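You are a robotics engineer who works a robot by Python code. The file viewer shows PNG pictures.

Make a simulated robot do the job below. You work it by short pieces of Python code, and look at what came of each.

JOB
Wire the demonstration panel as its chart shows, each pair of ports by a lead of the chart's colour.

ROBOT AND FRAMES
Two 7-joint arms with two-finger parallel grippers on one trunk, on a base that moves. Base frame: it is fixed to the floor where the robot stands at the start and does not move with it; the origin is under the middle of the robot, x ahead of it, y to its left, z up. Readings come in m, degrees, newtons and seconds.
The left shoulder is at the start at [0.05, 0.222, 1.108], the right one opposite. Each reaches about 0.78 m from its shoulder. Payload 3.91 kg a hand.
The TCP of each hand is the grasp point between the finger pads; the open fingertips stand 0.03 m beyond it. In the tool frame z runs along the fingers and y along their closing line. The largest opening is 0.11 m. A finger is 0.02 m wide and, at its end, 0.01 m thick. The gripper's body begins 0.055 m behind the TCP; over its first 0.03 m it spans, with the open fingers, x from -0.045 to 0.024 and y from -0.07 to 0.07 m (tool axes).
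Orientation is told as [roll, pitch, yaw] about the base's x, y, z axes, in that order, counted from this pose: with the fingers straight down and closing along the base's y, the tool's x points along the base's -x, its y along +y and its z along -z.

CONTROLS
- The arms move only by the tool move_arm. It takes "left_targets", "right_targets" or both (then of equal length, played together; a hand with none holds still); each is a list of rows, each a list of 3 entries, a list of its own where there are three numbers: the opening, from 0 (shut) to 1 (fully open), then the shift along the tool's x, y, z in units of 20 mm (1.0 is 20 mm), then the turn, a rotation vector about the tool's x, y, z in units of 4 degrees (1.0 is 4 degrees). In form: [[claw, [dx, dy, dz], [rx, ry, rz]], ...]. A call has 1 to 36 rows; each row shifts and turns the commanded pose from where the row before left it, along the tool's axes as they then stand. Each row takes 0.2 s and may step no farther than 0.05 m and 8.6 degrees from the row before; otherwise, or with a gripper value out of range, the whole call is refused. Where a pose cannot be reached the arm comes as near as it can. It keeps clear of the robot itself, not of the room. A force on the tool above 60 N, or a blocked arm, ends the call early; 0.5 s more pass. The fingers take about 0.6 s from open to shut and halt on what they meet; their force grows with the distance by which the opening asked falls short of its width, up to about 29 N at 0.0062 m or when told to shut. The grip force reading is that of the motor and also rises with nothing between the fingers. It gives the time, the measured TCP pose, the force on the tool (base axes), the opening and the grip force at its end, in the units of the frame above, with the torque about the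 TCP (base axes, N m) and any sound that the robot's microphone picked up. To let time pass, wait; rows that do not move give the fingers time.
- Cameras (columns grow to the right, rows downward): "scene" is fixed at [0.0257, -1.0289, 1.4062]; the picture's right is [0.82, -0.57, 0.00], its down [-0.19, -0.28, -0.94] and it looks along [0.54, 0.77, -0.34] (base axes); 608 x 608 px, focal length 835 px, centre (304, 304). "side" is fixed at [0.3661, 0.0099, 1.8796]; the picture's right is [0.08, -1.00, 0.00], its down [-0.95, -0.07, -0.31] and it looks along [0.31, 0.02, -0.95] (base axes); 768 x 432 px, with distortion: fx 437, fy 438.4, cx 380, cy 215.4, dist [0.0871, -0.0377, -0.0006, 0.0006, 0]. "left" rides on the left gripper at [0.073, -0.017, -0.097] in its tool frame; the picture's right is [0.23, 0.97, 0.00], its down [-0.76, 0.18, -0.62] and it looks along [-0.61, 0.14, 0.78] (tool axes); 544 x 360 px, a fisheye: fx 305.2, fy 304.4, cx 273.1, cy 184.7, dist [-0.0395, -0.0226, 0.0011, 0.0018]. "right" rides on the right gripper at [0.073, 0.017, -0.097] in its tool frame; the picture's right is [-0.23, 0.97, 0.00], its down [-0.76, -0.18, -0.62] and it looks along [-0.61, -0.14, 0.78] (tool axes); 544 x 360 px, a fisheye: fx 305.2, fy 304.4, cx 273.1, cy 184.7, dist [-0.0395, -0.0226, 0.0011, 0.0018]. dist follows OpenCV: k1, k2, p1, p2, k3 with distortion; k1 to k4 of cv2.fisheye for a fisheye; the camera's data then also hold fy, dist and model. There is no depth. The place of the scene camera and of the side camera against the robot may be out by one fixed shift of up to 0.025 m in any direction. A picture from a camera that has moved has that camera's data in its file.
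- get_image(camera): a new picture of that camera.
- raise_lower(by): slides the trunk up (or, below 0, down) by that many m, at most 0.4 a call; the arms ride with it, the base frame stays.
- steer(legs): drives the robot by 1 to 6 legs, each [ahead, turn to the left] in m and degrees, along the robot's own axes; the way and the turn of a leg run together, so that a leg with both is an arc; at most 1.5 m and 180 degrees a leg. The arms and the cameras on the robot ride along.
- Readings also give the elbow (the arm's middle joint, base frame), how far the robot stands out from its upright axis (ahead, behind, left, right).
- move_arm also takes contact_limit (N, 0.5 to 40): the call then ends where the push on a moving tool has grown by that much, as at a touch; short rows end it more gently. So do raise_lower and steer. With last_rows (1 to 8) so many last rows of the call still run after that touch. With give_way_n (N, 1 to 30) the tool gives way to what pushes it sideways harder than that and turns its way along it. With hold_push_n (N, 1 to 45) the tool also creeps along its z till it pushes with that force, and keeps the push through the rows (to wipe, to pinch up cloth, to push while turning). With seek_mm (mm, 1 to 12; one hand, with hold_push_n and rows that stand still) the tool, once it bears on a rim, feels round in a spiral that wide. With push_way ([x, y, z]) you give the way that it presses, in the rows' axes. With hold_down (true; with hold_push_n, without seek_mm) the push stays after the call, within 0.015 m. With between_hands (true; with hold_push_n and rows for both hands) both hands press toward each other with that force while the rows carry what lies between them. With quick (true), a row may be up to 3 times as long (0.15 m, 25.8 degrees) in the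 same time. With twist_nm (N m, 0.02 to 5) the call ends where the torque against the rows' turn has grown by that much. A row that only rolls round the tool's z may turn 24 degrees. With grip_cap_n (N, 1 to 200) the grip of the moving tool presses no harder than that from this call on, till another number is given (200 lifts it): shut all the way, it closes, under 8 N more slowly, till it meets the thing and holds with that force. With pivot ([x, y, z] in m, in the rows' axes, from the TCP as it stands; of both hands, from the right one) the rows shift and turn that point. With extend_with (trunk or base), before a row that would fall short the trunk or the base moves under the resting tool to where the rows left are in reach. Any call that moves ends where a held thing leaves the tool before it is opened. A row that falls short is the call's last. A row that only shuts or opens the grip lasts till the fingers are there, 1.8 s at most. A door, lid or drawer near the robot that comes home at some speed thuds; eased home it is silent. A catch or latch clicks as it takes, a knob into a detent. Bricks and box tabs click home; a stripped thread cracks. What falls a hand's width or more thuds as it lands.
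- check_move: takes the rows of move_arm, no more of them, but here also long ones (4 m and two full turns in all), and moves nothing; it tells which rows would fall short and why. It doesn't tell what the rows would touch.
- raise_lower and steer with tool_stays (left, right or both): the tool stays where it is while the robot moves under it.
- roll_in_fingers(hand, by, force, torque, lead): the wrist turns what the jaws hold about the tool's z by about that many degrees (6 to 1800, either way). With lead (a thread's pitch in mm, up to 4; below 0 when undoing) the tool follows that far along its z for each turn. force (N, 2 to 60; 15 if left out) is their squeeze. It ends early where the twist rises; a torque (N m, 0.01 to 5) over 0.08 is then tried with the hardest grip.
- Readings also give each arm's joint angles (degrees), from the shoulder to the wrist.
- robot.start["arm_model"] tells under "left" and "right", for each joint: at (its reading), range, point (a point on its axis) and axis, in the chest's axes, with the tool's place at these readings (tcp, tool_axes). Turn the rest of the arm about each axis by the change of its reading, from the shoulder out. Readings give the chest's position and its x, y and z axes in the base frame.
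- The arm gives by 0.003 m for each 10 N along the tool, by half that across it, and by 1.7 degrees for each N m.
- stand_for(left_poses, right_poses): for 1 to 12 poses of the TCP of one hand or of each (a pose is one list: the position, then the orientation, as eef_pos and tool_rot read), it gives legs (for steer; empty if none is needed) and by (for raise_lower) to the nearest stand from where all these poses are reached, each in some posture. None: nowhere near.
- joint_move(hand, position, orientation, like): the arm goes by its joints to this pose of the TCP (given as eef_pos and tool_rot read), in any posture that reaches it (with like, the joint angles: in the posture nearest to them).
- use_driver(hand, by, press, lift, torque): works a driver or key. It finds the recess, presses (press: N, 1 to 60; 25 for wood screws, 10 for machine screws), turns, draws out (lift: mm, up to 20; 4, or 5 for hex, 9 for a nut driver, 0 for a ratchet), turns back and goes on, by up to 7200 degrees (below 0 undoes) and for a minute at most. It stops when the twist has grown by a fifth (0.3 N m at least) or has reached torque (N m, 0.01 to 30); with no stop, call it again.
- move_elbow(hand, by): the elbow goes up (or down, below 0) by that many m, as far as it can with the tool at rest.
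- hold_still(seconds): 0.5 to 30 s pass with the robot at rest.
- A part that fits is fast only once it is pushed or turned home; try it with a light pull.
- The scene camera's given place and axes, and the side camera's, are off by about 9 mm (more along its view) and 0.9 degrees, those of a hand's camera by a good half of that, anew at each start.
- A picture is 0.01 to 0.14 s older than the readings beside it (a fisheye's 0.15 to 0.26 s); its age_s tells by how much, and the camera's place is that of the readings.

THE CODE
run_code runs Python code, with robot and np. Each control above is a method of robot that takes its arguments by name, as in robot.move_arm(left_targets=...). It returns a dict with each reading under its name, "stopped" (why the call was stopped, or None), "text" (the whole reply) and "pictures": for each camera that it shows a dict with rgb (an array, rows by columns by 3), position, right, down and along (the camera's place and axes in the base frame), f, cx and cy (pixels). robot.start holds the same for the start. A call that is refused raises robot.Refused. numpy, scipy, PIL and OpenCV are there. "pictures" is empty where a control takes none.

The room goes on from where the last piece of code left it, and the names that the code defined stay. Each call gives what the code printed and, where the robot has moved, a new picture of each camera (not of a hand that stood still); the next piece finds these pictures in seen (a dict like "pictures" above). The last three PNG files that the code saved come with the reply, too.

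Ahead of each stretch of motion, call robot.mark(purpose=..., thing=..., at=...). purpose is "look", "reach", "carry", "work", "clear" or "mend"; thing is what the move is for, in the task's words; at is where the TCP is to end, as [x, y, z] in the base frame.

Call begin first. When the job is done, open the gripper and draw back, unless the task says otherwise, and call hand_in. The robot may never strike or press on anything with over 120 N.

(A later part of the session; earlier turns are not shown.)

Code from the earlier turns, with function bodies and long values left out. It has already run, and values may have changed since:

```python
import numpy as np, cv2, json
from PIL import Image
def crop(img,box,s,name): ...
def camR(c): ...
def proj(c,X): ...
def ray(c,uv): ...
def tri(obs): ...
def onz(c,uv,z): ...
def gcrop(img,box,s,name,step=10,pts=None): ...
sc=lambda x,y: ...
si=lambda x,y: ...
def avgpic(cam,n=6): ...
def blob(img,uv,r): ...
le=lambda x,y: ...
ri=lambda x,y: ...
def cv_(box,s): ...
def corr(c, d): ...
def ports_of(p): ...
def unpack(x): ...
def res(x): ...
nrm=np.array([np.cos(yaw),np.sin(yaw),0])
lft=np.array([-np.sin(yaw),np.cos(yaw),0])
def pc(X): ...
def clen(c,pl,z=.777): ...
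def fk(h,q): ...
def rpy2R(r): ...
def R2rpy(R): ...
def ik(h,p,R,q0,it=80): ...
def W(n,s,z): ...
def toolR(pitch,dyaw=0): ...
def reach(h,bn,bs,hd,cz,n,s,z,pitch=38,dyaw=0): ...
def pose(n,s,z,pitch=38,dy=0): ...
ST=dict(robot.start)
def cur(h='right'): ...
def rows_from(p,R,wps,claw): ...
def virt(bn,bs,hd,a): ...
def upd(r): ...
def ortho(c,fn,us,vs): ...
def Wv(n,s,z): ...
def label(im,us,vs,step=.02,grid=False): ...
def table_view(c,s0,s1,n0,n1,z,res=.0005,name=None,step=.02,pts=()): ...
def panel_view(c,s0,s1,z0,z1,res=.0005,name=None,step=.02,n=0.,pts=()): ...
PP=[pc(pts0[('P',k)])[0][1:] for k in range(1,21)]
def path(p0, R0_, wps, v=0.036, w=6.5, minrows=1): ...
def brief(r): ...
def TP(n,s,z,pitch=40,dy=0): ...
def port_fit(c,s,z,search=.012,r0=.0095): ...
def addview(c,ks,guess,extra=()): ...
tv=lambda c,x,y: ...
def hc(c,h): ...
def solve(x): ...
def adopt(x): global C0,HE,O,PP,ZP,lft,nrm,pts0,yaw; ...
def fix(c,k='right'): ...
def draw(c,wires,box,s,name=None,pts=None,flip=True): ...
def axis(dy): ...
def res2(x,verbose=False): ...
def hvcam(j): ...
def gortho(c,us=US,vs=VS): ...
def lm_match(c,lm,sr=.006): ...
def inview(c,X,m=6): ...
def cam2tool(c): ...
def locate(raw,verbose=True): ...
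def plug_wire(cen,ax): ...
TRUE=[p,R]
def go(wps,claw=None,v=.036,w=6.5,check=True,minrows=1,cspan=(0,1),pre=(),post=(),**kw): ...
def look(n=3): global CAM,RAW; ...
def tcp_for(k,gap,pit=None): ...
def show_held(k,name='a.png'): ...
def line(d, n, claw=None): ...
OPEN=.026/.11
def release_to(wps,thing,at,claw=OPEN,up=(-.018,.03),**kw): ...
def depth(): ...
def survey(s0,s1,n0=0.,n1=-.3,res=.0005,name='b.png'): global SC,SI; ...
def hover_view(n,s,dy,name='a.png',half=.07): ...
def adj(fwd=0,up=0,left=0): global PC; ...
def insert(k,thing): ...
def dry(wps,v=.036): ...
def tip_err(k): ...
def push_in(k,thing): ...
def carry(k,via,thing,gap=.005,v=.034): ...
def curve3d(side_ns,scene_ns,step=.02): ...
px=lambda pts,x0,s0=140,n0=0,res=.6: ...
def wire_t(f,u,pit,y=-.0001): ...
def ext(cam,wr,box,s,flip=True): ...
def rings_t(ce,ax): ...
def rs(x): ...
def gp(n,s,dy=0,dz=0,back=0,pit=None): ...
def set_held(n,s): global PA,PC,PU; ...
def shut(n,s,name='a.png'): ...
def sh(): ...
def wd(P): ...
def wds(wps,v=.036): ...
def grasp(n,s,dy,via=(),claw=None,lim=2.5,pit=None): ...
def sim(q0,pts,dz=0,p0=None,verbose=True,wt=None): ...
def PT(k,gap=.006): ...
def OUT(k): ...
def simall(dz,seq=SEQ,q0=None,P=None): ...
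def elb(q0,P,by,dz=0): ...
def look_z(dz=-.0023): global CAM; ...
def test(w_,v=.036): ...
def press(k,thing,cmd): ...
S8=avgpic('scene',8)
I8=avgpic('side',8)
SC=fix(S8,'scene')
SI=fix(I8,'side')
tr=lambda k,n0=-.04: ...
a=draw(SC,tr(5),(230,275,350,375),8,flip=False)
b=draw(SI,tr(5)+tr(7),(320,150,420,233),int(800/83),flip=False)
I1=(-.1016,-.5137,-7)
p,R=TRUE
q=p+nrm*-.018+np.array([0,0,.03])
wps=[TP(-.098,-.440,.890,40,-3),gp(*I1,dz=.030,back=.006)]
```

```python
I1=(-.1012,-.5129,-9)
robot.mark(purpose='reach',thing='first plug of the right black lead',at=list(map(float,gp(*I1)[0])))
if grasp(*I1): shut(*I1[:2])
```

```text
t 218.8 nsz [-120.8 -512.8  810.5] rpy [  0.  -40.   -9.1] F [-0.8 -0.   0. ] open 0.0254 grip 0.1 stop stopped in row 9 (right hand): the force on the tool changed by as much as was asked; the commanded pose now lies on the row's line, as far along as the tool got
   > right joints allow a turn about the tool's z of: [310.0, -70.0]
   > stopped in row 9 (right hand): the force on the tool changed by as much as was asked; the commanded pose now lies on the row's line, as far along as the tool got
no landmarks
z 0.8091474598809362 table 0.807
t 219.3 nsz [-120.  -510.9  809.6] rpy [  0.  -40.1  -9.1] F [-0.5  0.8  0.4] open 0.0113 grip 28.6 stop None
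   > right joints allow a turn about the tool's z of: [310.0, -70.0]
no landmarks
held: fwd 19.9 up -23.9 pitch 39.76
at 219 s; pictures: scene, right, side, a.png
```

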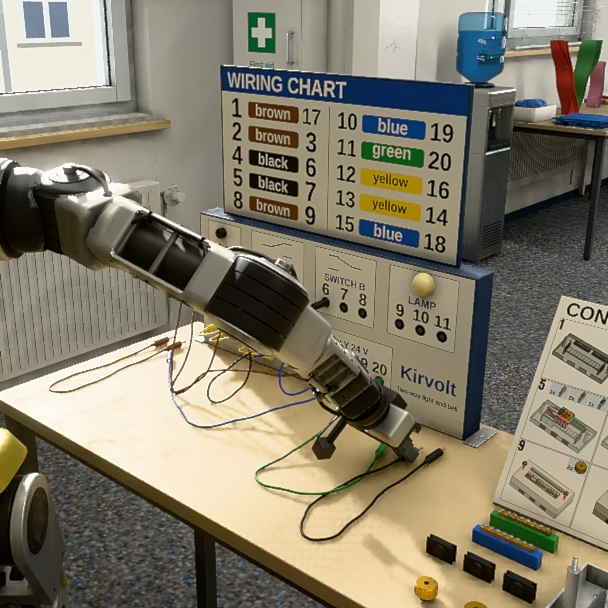

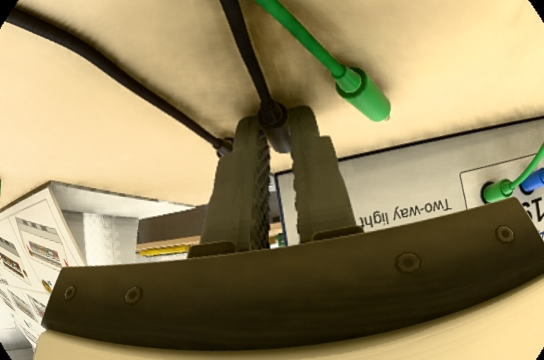

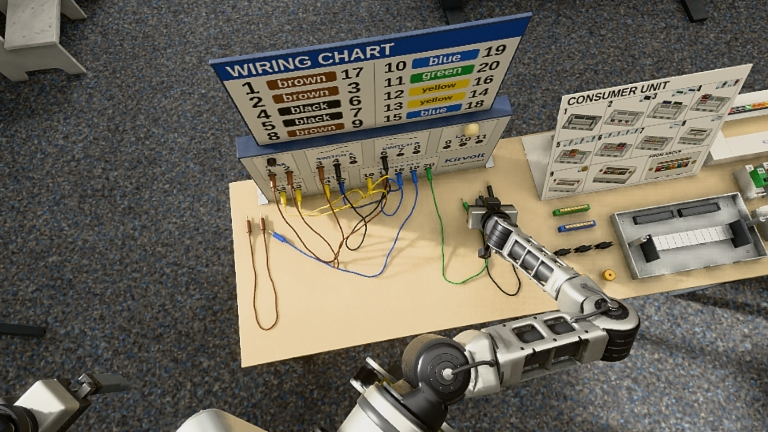

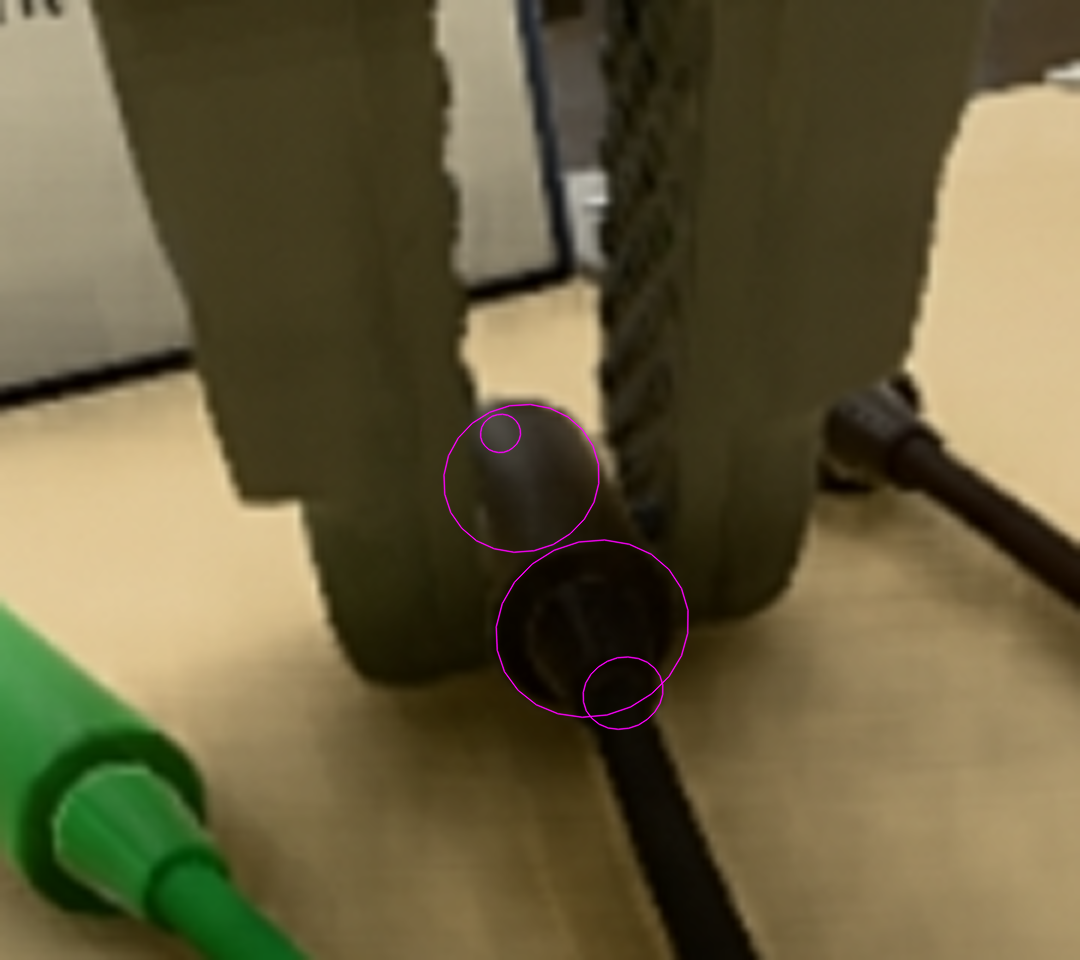

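```python
adj(fwd=.6)
via=[TP(-.132,-.503,.845,39,-5),TP(-.150,-.430,.875,36,8),TP(-.150,-.335,.925,34,16),TP(-.128,-.250,.985,34,12),TP(-.092,-.200,.988,39,3)]
test(via+[tcp_for(5,.006)])
robot.mark(purpose='carry',thing='first plug of the right black lead to port 5',at=list(map(float,tcp_for(5,-.014)[0])))
T5=tcp_for(5,.016); T5=(T5[0]+[0,0,.012],T5[1])
r=go(via+[T5],v=.034); look(); show_held(5); print(ST['right_joint angles'])
```

```text
every row is in reach
sim end [  76.   88.  -92.  123. -140.   73.  -91.] err 0 maxstep 10 wd min 243 rows 14
t 222.7 nsz [ -64.7 -192.   977.2] rpy [ -0.4 -40.3   0.1] F [0.1 0.2 0.3] open 0.0113 grip 28.9 stop None
   > right joints allow a turn about the tool's z of: [260.0, -80.0]
fix [1, 2, 3, 4, 6, 7, 8, 9, 10, 11, 17, 18, 19, 20, 't2', 't3', 't4', 't6', 't7', 't8', 't9', 't10', 't11', 't12', 't13', 't14', 't17', 't23', 't29', 't30'] rms 0.11 TCP [ -67. -193.  976.] rpy [ -0.16 -40.09   0.14]
tip n -16.4, off s -0.2 z 11.6
[75.4, 88.4, -88.7, 125.9, -139.3, 75.6, -91.2]
at 223 s; pictures: scene, right, side, a.png
```

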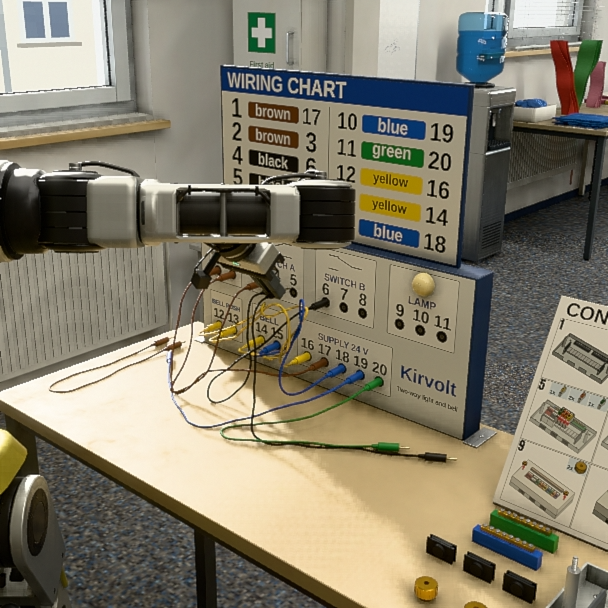

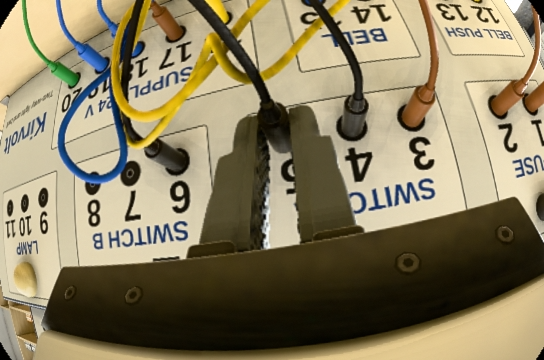

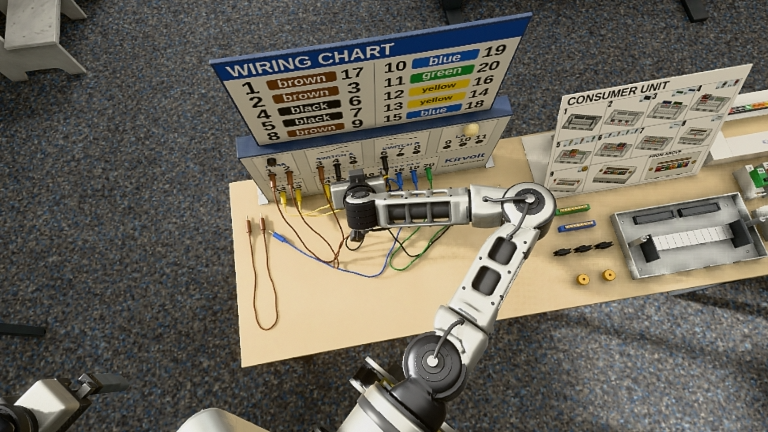

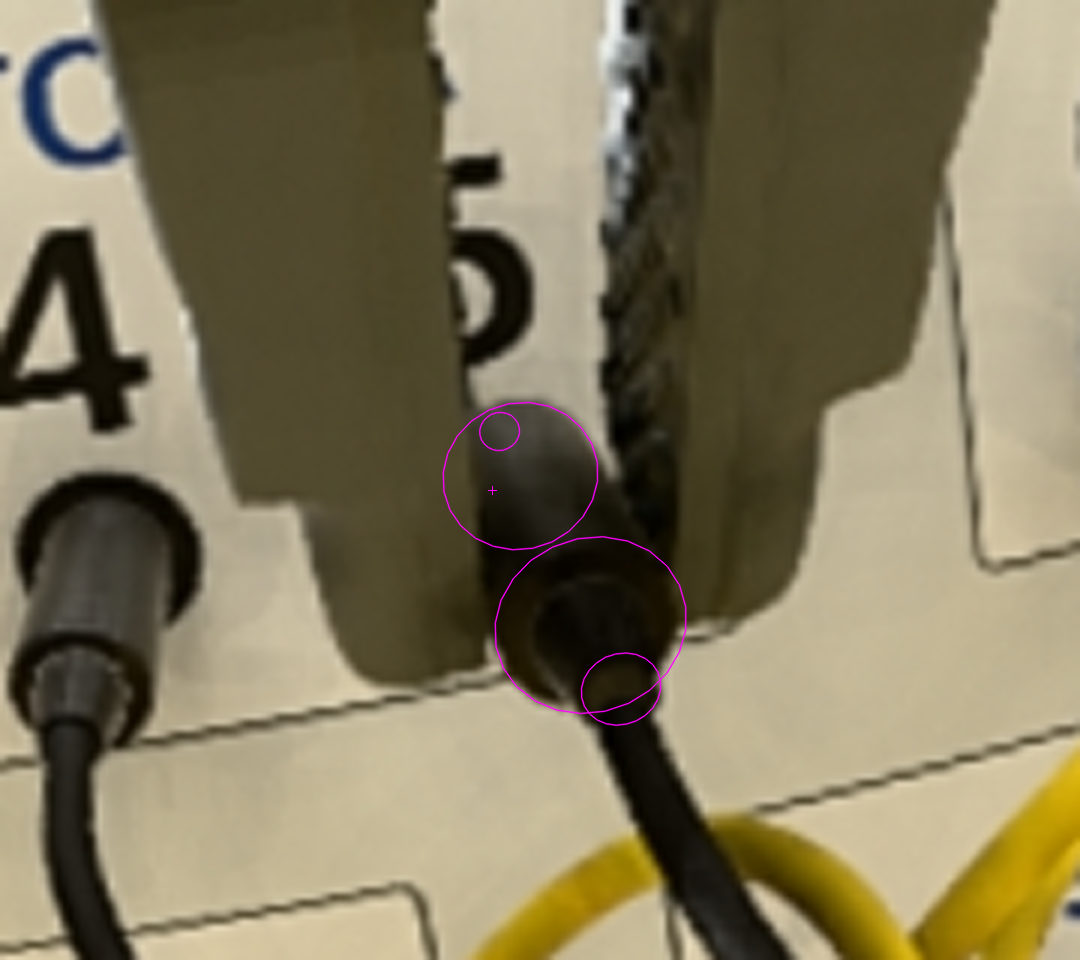

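```python
r=go([tcp_for(5,.009),tcp_for(5,.0055)],v=.008,minrows=3); look(); show_held(5,'c.png')
e=tip_err(5); print(e@nrm,e@lft,e[2])
if abs(e@lft)<.003 and abs(e[2])<.003: push_in(5,'first plug of the right black lead')
survey(-.16,-.62,0.,-.34,res=.0005,name='b.png')
```

```text
t 223.8 nsz [ -54.3 -192.9  966.8] rpy [  0.1 -40.   -0.2] F [ 0.   0.2 -1.3] open 0.0113 grip 29.2 stop None
   > right joints allow a turn about the tool's z of: [260.0, -80.0]
fix [2, 3, 4, 6, 7, 8, 9, 10, 11, 16, 17, 18, 20, 't2', 't3', 't4', 't6', 't7', 't8', 't9', 't10', 't12', 't14', 't17', 't29'] rms 0.12 TCP [ -54.3 -192.9  963.1] rpy [  0.18 -39.83  -0.21]
tip n -3.7, off s -0.2 z -1.5
0.0037109735032858047 0.0001577817198319054 0.001549777036370159
t 225.1 nsz [ -43.  -190.9  966.5] rpy [ -0.2 -39.3  -0.3] F [-3.2 -0.8 -3.2] open 0.0113 grip 29.0 stop None
   > right joints allow a turn about the tool's z of: [260.0, -80.0]
fix [2, 3, 4, 6, 7, 8, 9, 10, 16, 17, 18, 't2', 't3', 't4', 't6', 't7', 't8', 't9', 't10', 't17', 't18'] rms 0.11 TCP [ -44.4 -192.6  964.4] rpy [  0.05 -39.2   -0.24]
depth 5.9
t 226.7 nsz [ -36.7 -191.3  966.9] rpy [ -0.1 -39.2  -0.3] F [ 1. -2. -4.] open 0.0113 grip 28.8 stop None
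   > right joints allow a turn about the tool's z of: [260.0, -80.0]
   > heard: snap
fix [2, 3, 4, 6, 7, 8, 9, 10, 17, 18, 20, 't3', 't4', 't6', 't7', 't8', 't9', 't18', 't20'] rms 0.12 TCP [ -36.6 -192.6  964.6] rpy [  0.13 -39.17  -0.34]
tip n 13.7, off s -0.1 z -0.6
SEATED pull 2.6 N
at 227 s; pictures: scene, right, side, c.png, a.png, b.png
```

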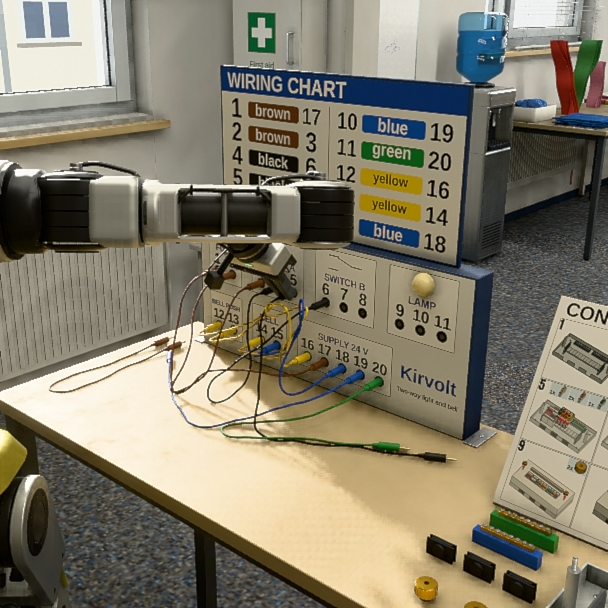

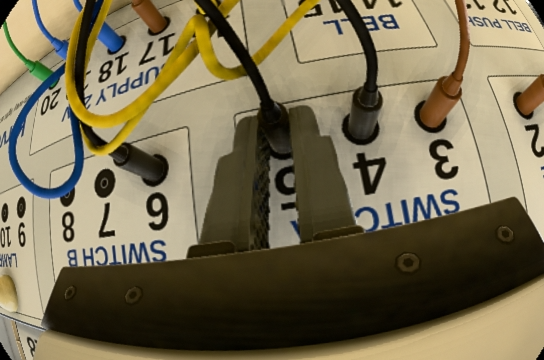

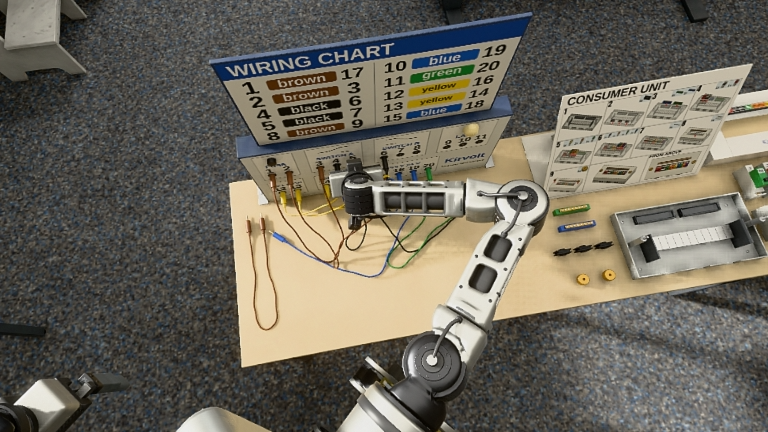

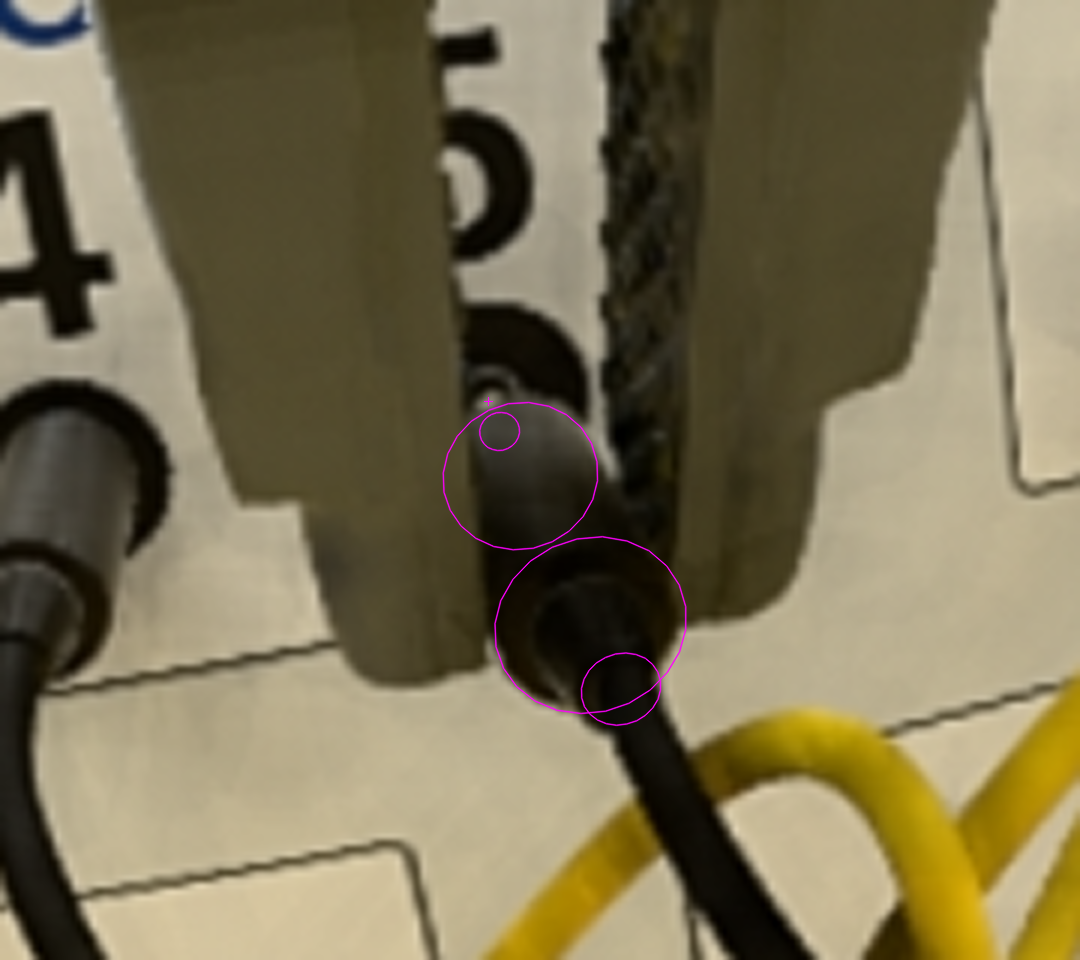

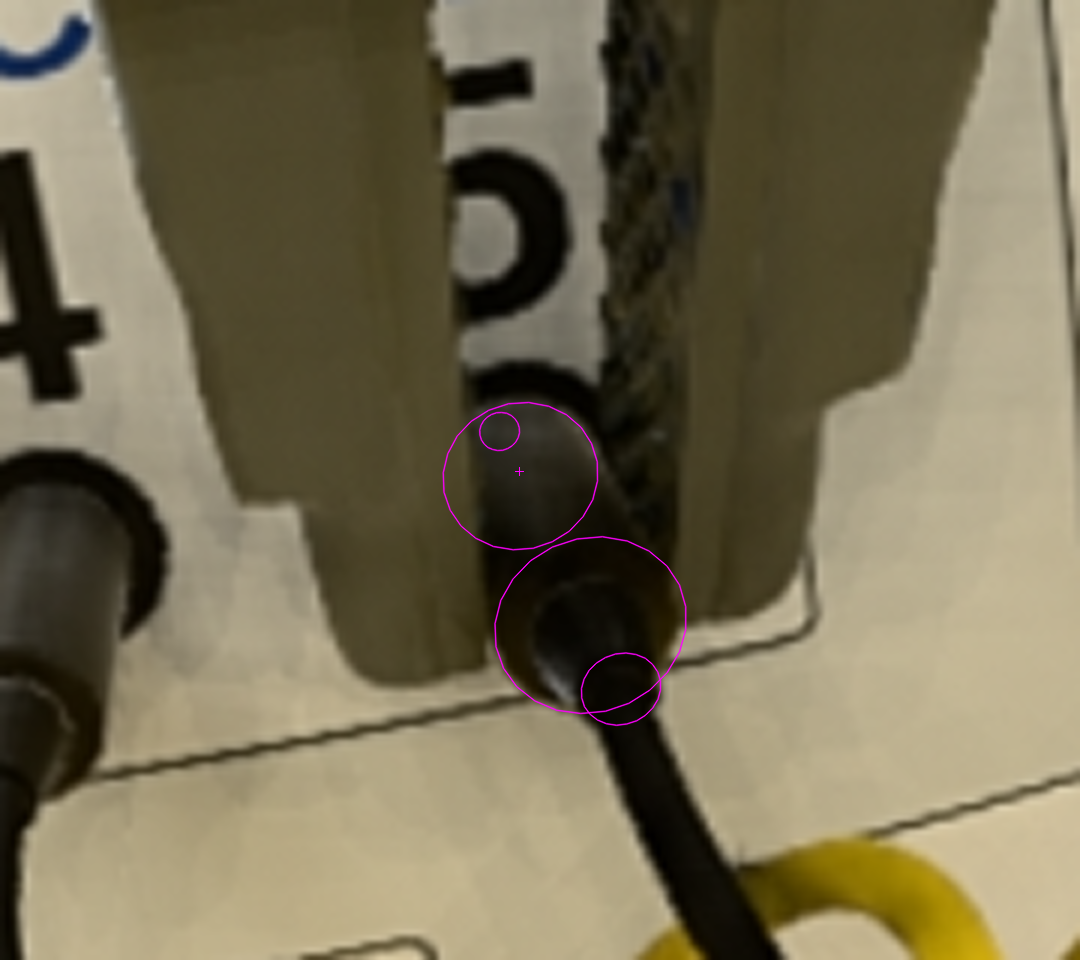

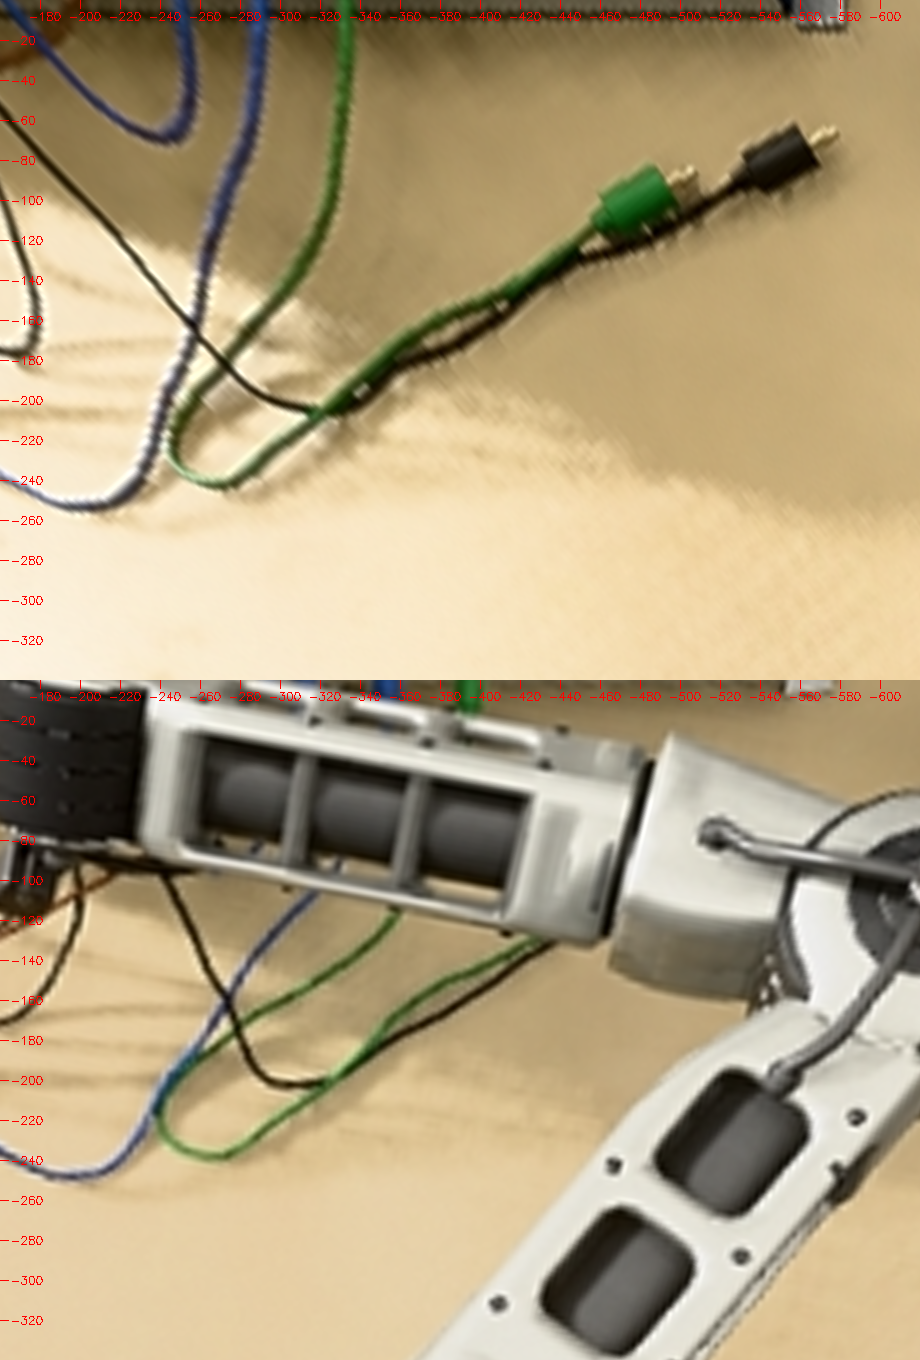

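```python
I2=(-.078,-.550,-52)
p,R=TRUE; q=p+nrm*-.018+np.array([0,0,.034])
wps=[TP(-.095,-.300,1.010,36,-10),TP(-.112,-.450,.965,35,-30),TP(-.104,-.520,.885,38,-47),gp(*I2,dz=.030,back=.006)]
test([(q,R)]+wps+[gp(*I2,dz=-.003)],.04)
if 'every' in dry([(q,R)]+wps+[gp(*I2,dz=-.003)],.04):
    r=release_to(wps,'second plug of the right black lead',gp(*I2)[0],claw=OPEN,v=.04,up=(-.018,.034))
    look(); hover_view(I2[0],I2[1],-63); print(ST['right_joint angles'],pc(np.array(ST['right_elbow'])))
```

```text
every row is in reach
sim end [  86.  104. -137.   94. -149.   51.  -54.] err 0 maxstep 9 wd min 270 rows 15
t 231.8 nsz [ -93.7 -531.8  840.2] rpy [  0.5 -40.6 -52.5] F [0.2 0.1 0.6] open 0.0262 grip 0.0 stop None
   > right joints allow a turn about the tool's z of: [270.0, -120.0]
no landmarks
[83.6, 110.4, -127.5, 100.8, -148.5, 56.3, -60.6] [[-0.3566 -0.5329  1.1831]]
at 232 s; pictures: scene, right, side, a.png
```

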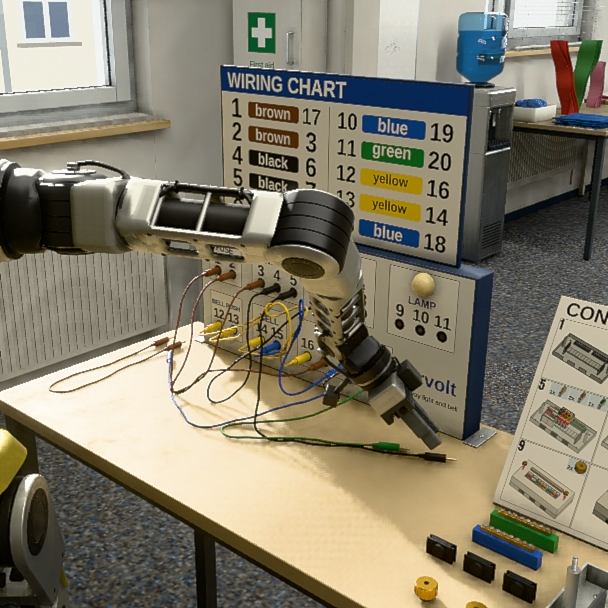

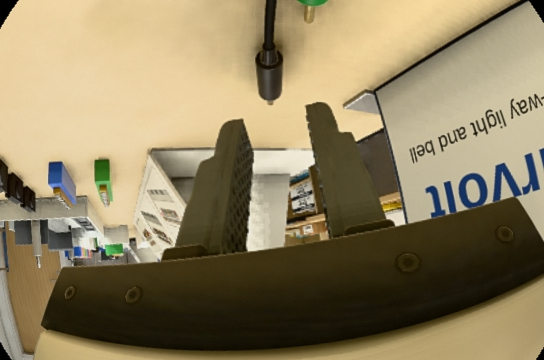

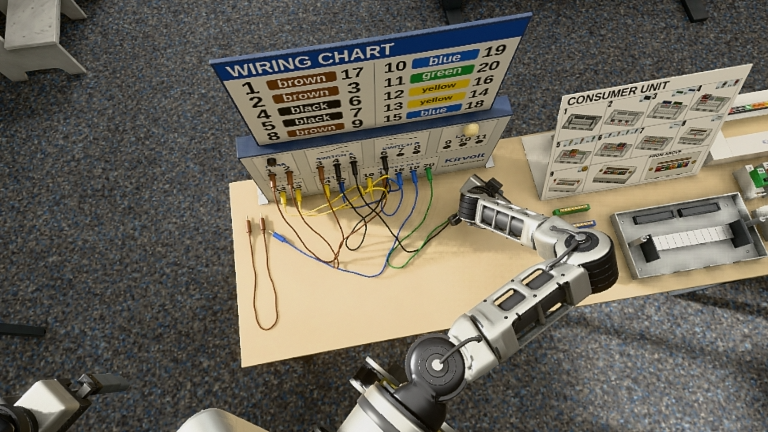

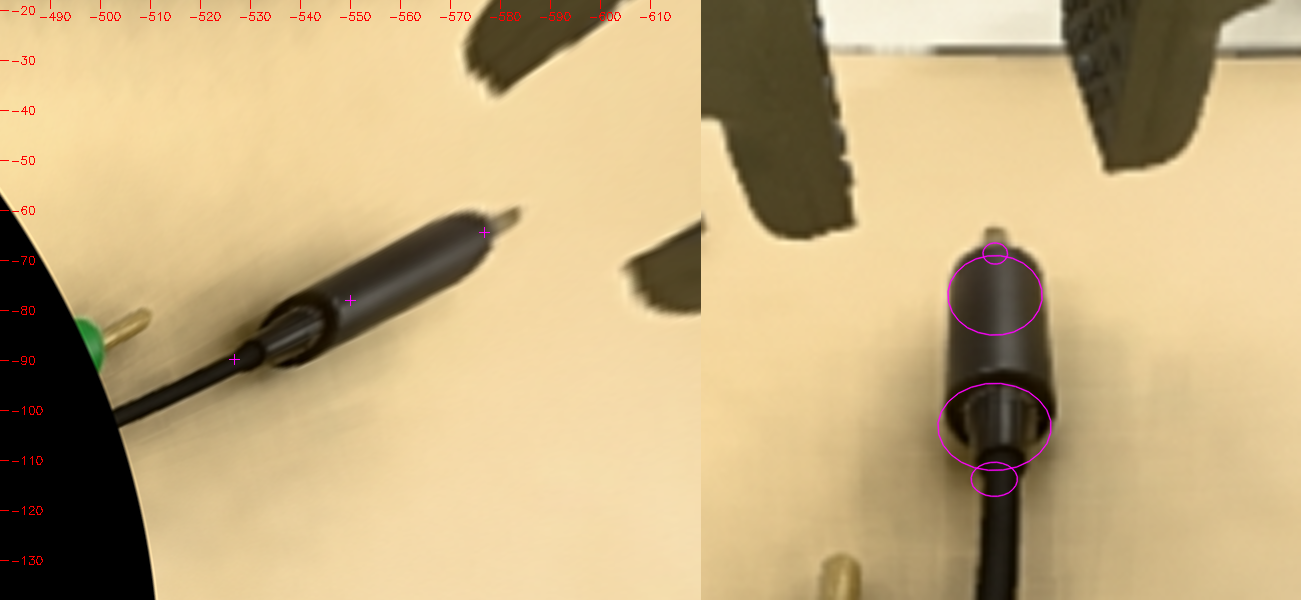

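```python
TRUE[0]=TRUE[0]+[0,0,-.0012]
I2=(-.0778,-.5508,-55)
robot.mark(purpose='reach',thing='second plug of the right black lead',at=list(map(float,gp(*I2)[0])))
if grasp(*I2): shut(*I2[:2])
```

```text
t 234.2 nsz [ -87.1 -536.3  809. ] rpy [  0.1 -40.1 -54.9] F [-0.1 -0.8  0.9] open 0.0263 grip 0.0 stop stopped in row 9 (right hand): the force on the tool changed by as much as was asked; the commanded pose now lies on the row's line, as far along as the tool got
   > right joints allow a turn about the tool's z of: [240.0, -130.0]
   > stopped in row 9 (right hand): the force on the tool changed by as much as was asked; the commanded pose now lies on the row's line, as far along as the tool got
no landmarks
z 0.8087466861888968 table 0.807
t 234.7 nsz [ -87.1 -536.2  809. ] rpy [  0.1 -40.1 -54.9] F [0.4 0.3 0.8] open 0.0116 grip 29.4 stop None
   > right joints allow a turn about the tool's z of: [240.0, -130.0]
no landmarks
held: fwd 18.9 up -23.9 pitch 40.01
at 235 s; pictures: scene, right, side, a.png
```

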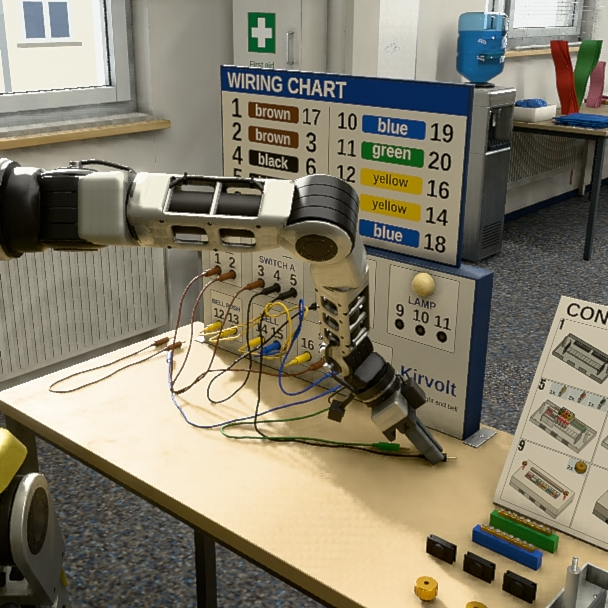

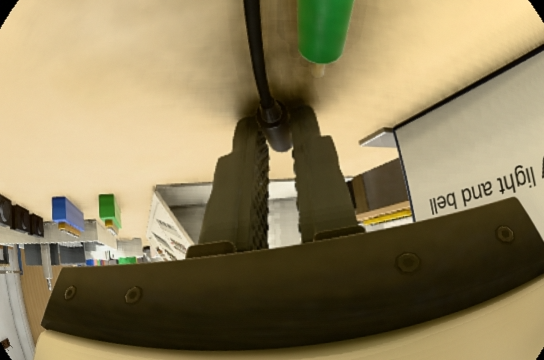

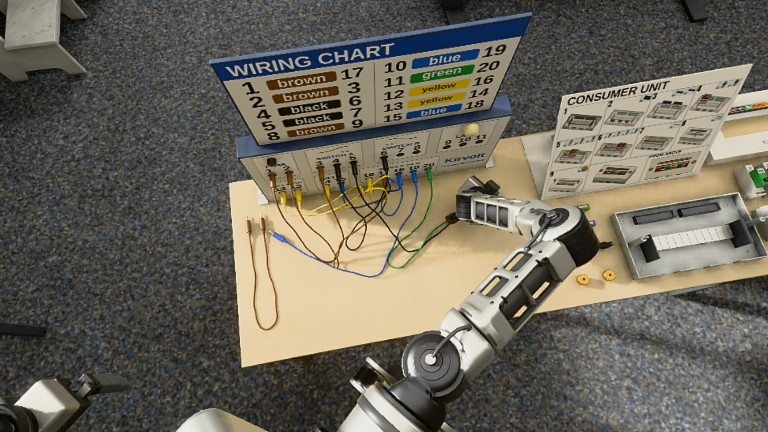

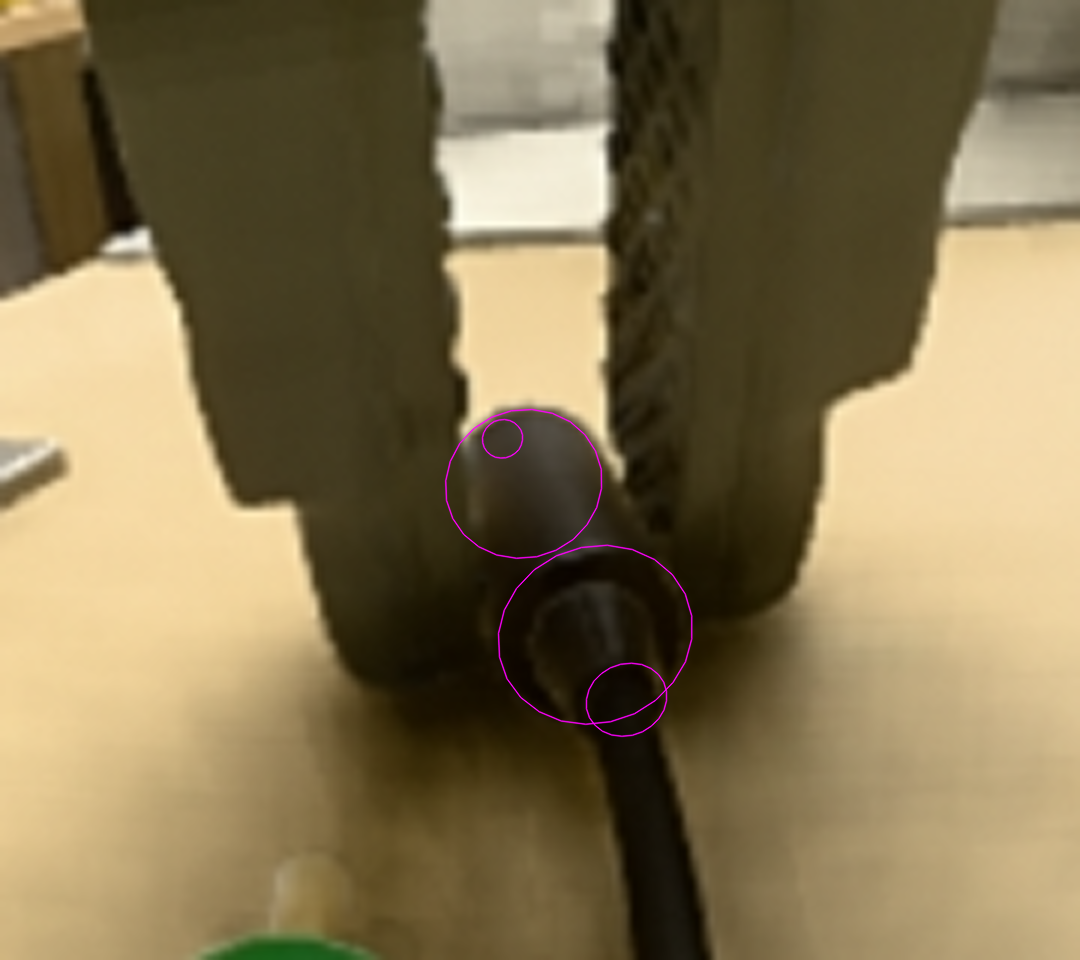

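```python
adj(fwd=.7)
via=[TP(-.108,-.528,.848,39,-50),TP(-.135,-.470,.915,36,-35),TP(-.132,-.380,.962,36,-16),TP(-.095,-.322,.970,40,-3)]
test(via+[tcp_for(7,.006)])
r=carry(7,via,'second plug of the right black lead',gap=.006,v=.034)
```

```text
every row is in reach
sim end [  64.  108.  -87.  124. -139.   53. -100.] err 0 maxstep 8 wd min 259 rows 12
t 238.0 nsz [ -54.5 -304.7  965.5] rpy [ -0.2 -39.6   0.1] F [-0.1  0.5  0.9] open 0.0117 grip 29.1 stop None
   > right joints allow a turn about the tool's z of: [320.0, -80.0]
fix [4, 5, 6, 8, 9, 10, 11, 13, 17, 18, 19, 20, 't4', 't5', 't6', 't9', 't10', 't11', 't15', 't19', 't20', 't29', 't30'] rms 0.15 TCP [ -55.6 -306.5  963.3] rpy [ -0.   -39.48   0.06]
tip n -6.2, off s -0.0 z -1.8
[62.2, 108.5, -84.1, 123.8, -136.9, 53.1, -100.4] [[-0.3353 -0.5195  1.2189]]
at 238 s; pictures: scene, right, side, a.png
```

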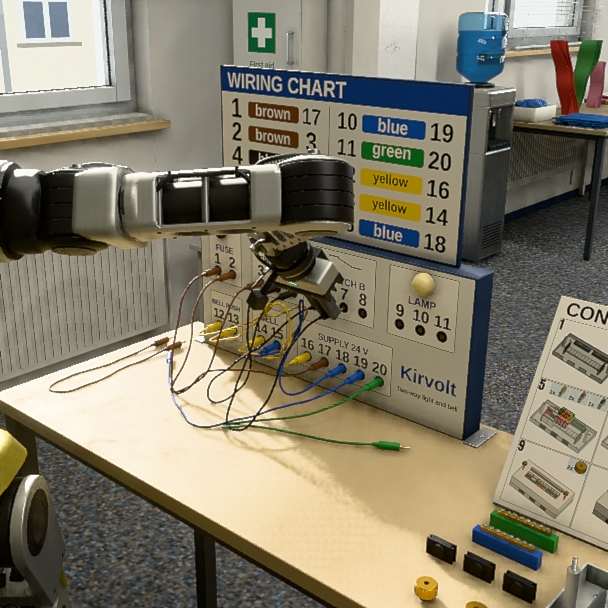

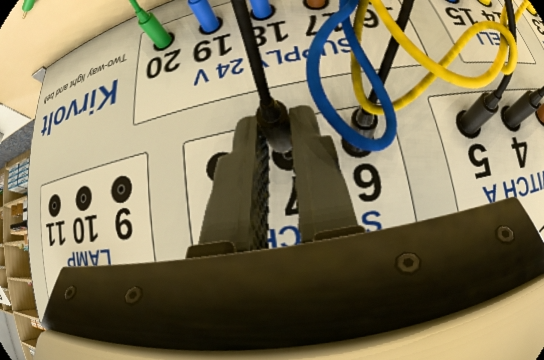

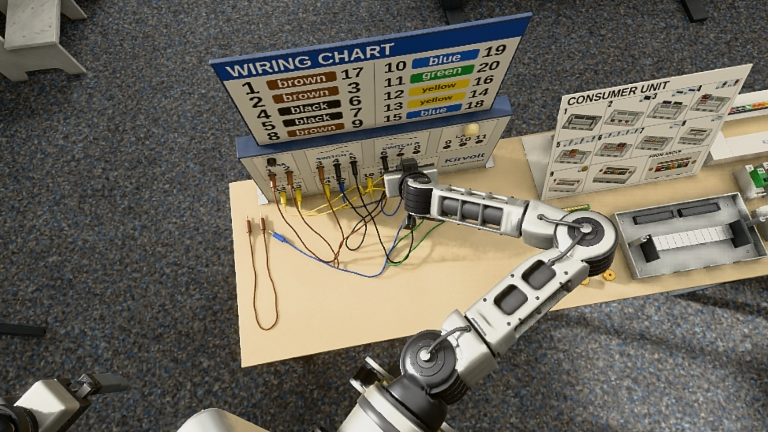

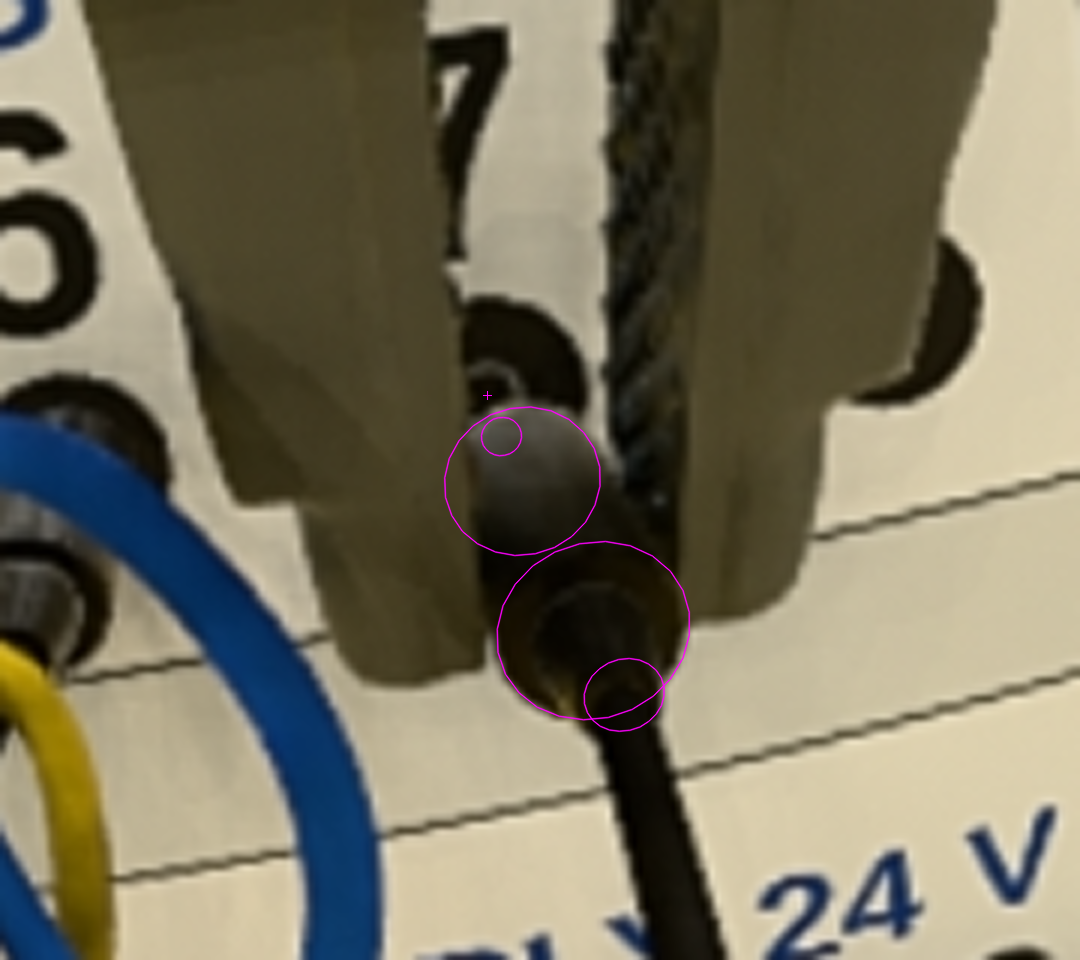

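```python
push_in(7,'second plug of the right black lead')
survey(.14,-.56,0.,-.34,res=.0005,name='b.png')
```

```text
t 239.3 nsz [ -39.1 -305.4  967. ] rpy [  0.1 -39.3   0.2] F [-3.7  2.6 -1. ] open 0.0117 grip 28.9 stop None
   > right joints allow a turn about the tool's z of: [290.0, -70.0]
fix [4, 5, 6, 8, 9, 10, 11, 19, 20, 't4', 't5', 't6', 't9', 't10', 't11', 't19', 't20', 't29', 't30'] rms 0.12 TCP [ -41.9 -306.4  964.3] rpy [  0.17 -39.24   0.21]
depth 7.4
t 240.8 nsz [ -33.  -304.6  967.4] rpy [  0.1 -39.4   0.1] F [ 2.3  2.  -2.5] open 0.0117 grip 28.7 stop None
   > right joints allow a turn about the tool's z of: [290.0, -70.0]
   > heard: snap
fix [4, 5, 6, 8, 9, 10, 11, 19, 20, 't5', 't6', 't9', 't10', 't11', 't19', 't20', 't29', 't30'] rms 0.15 TCP [ -33.1 -306.5  964.5] rpy [  0.05 -38.97   0.18]
tip n 16.0, off s 0.2 z -1.1
SEATED pull 2.3 N
at 241 s; pictures: scene, right, side, a.png, b.png
```

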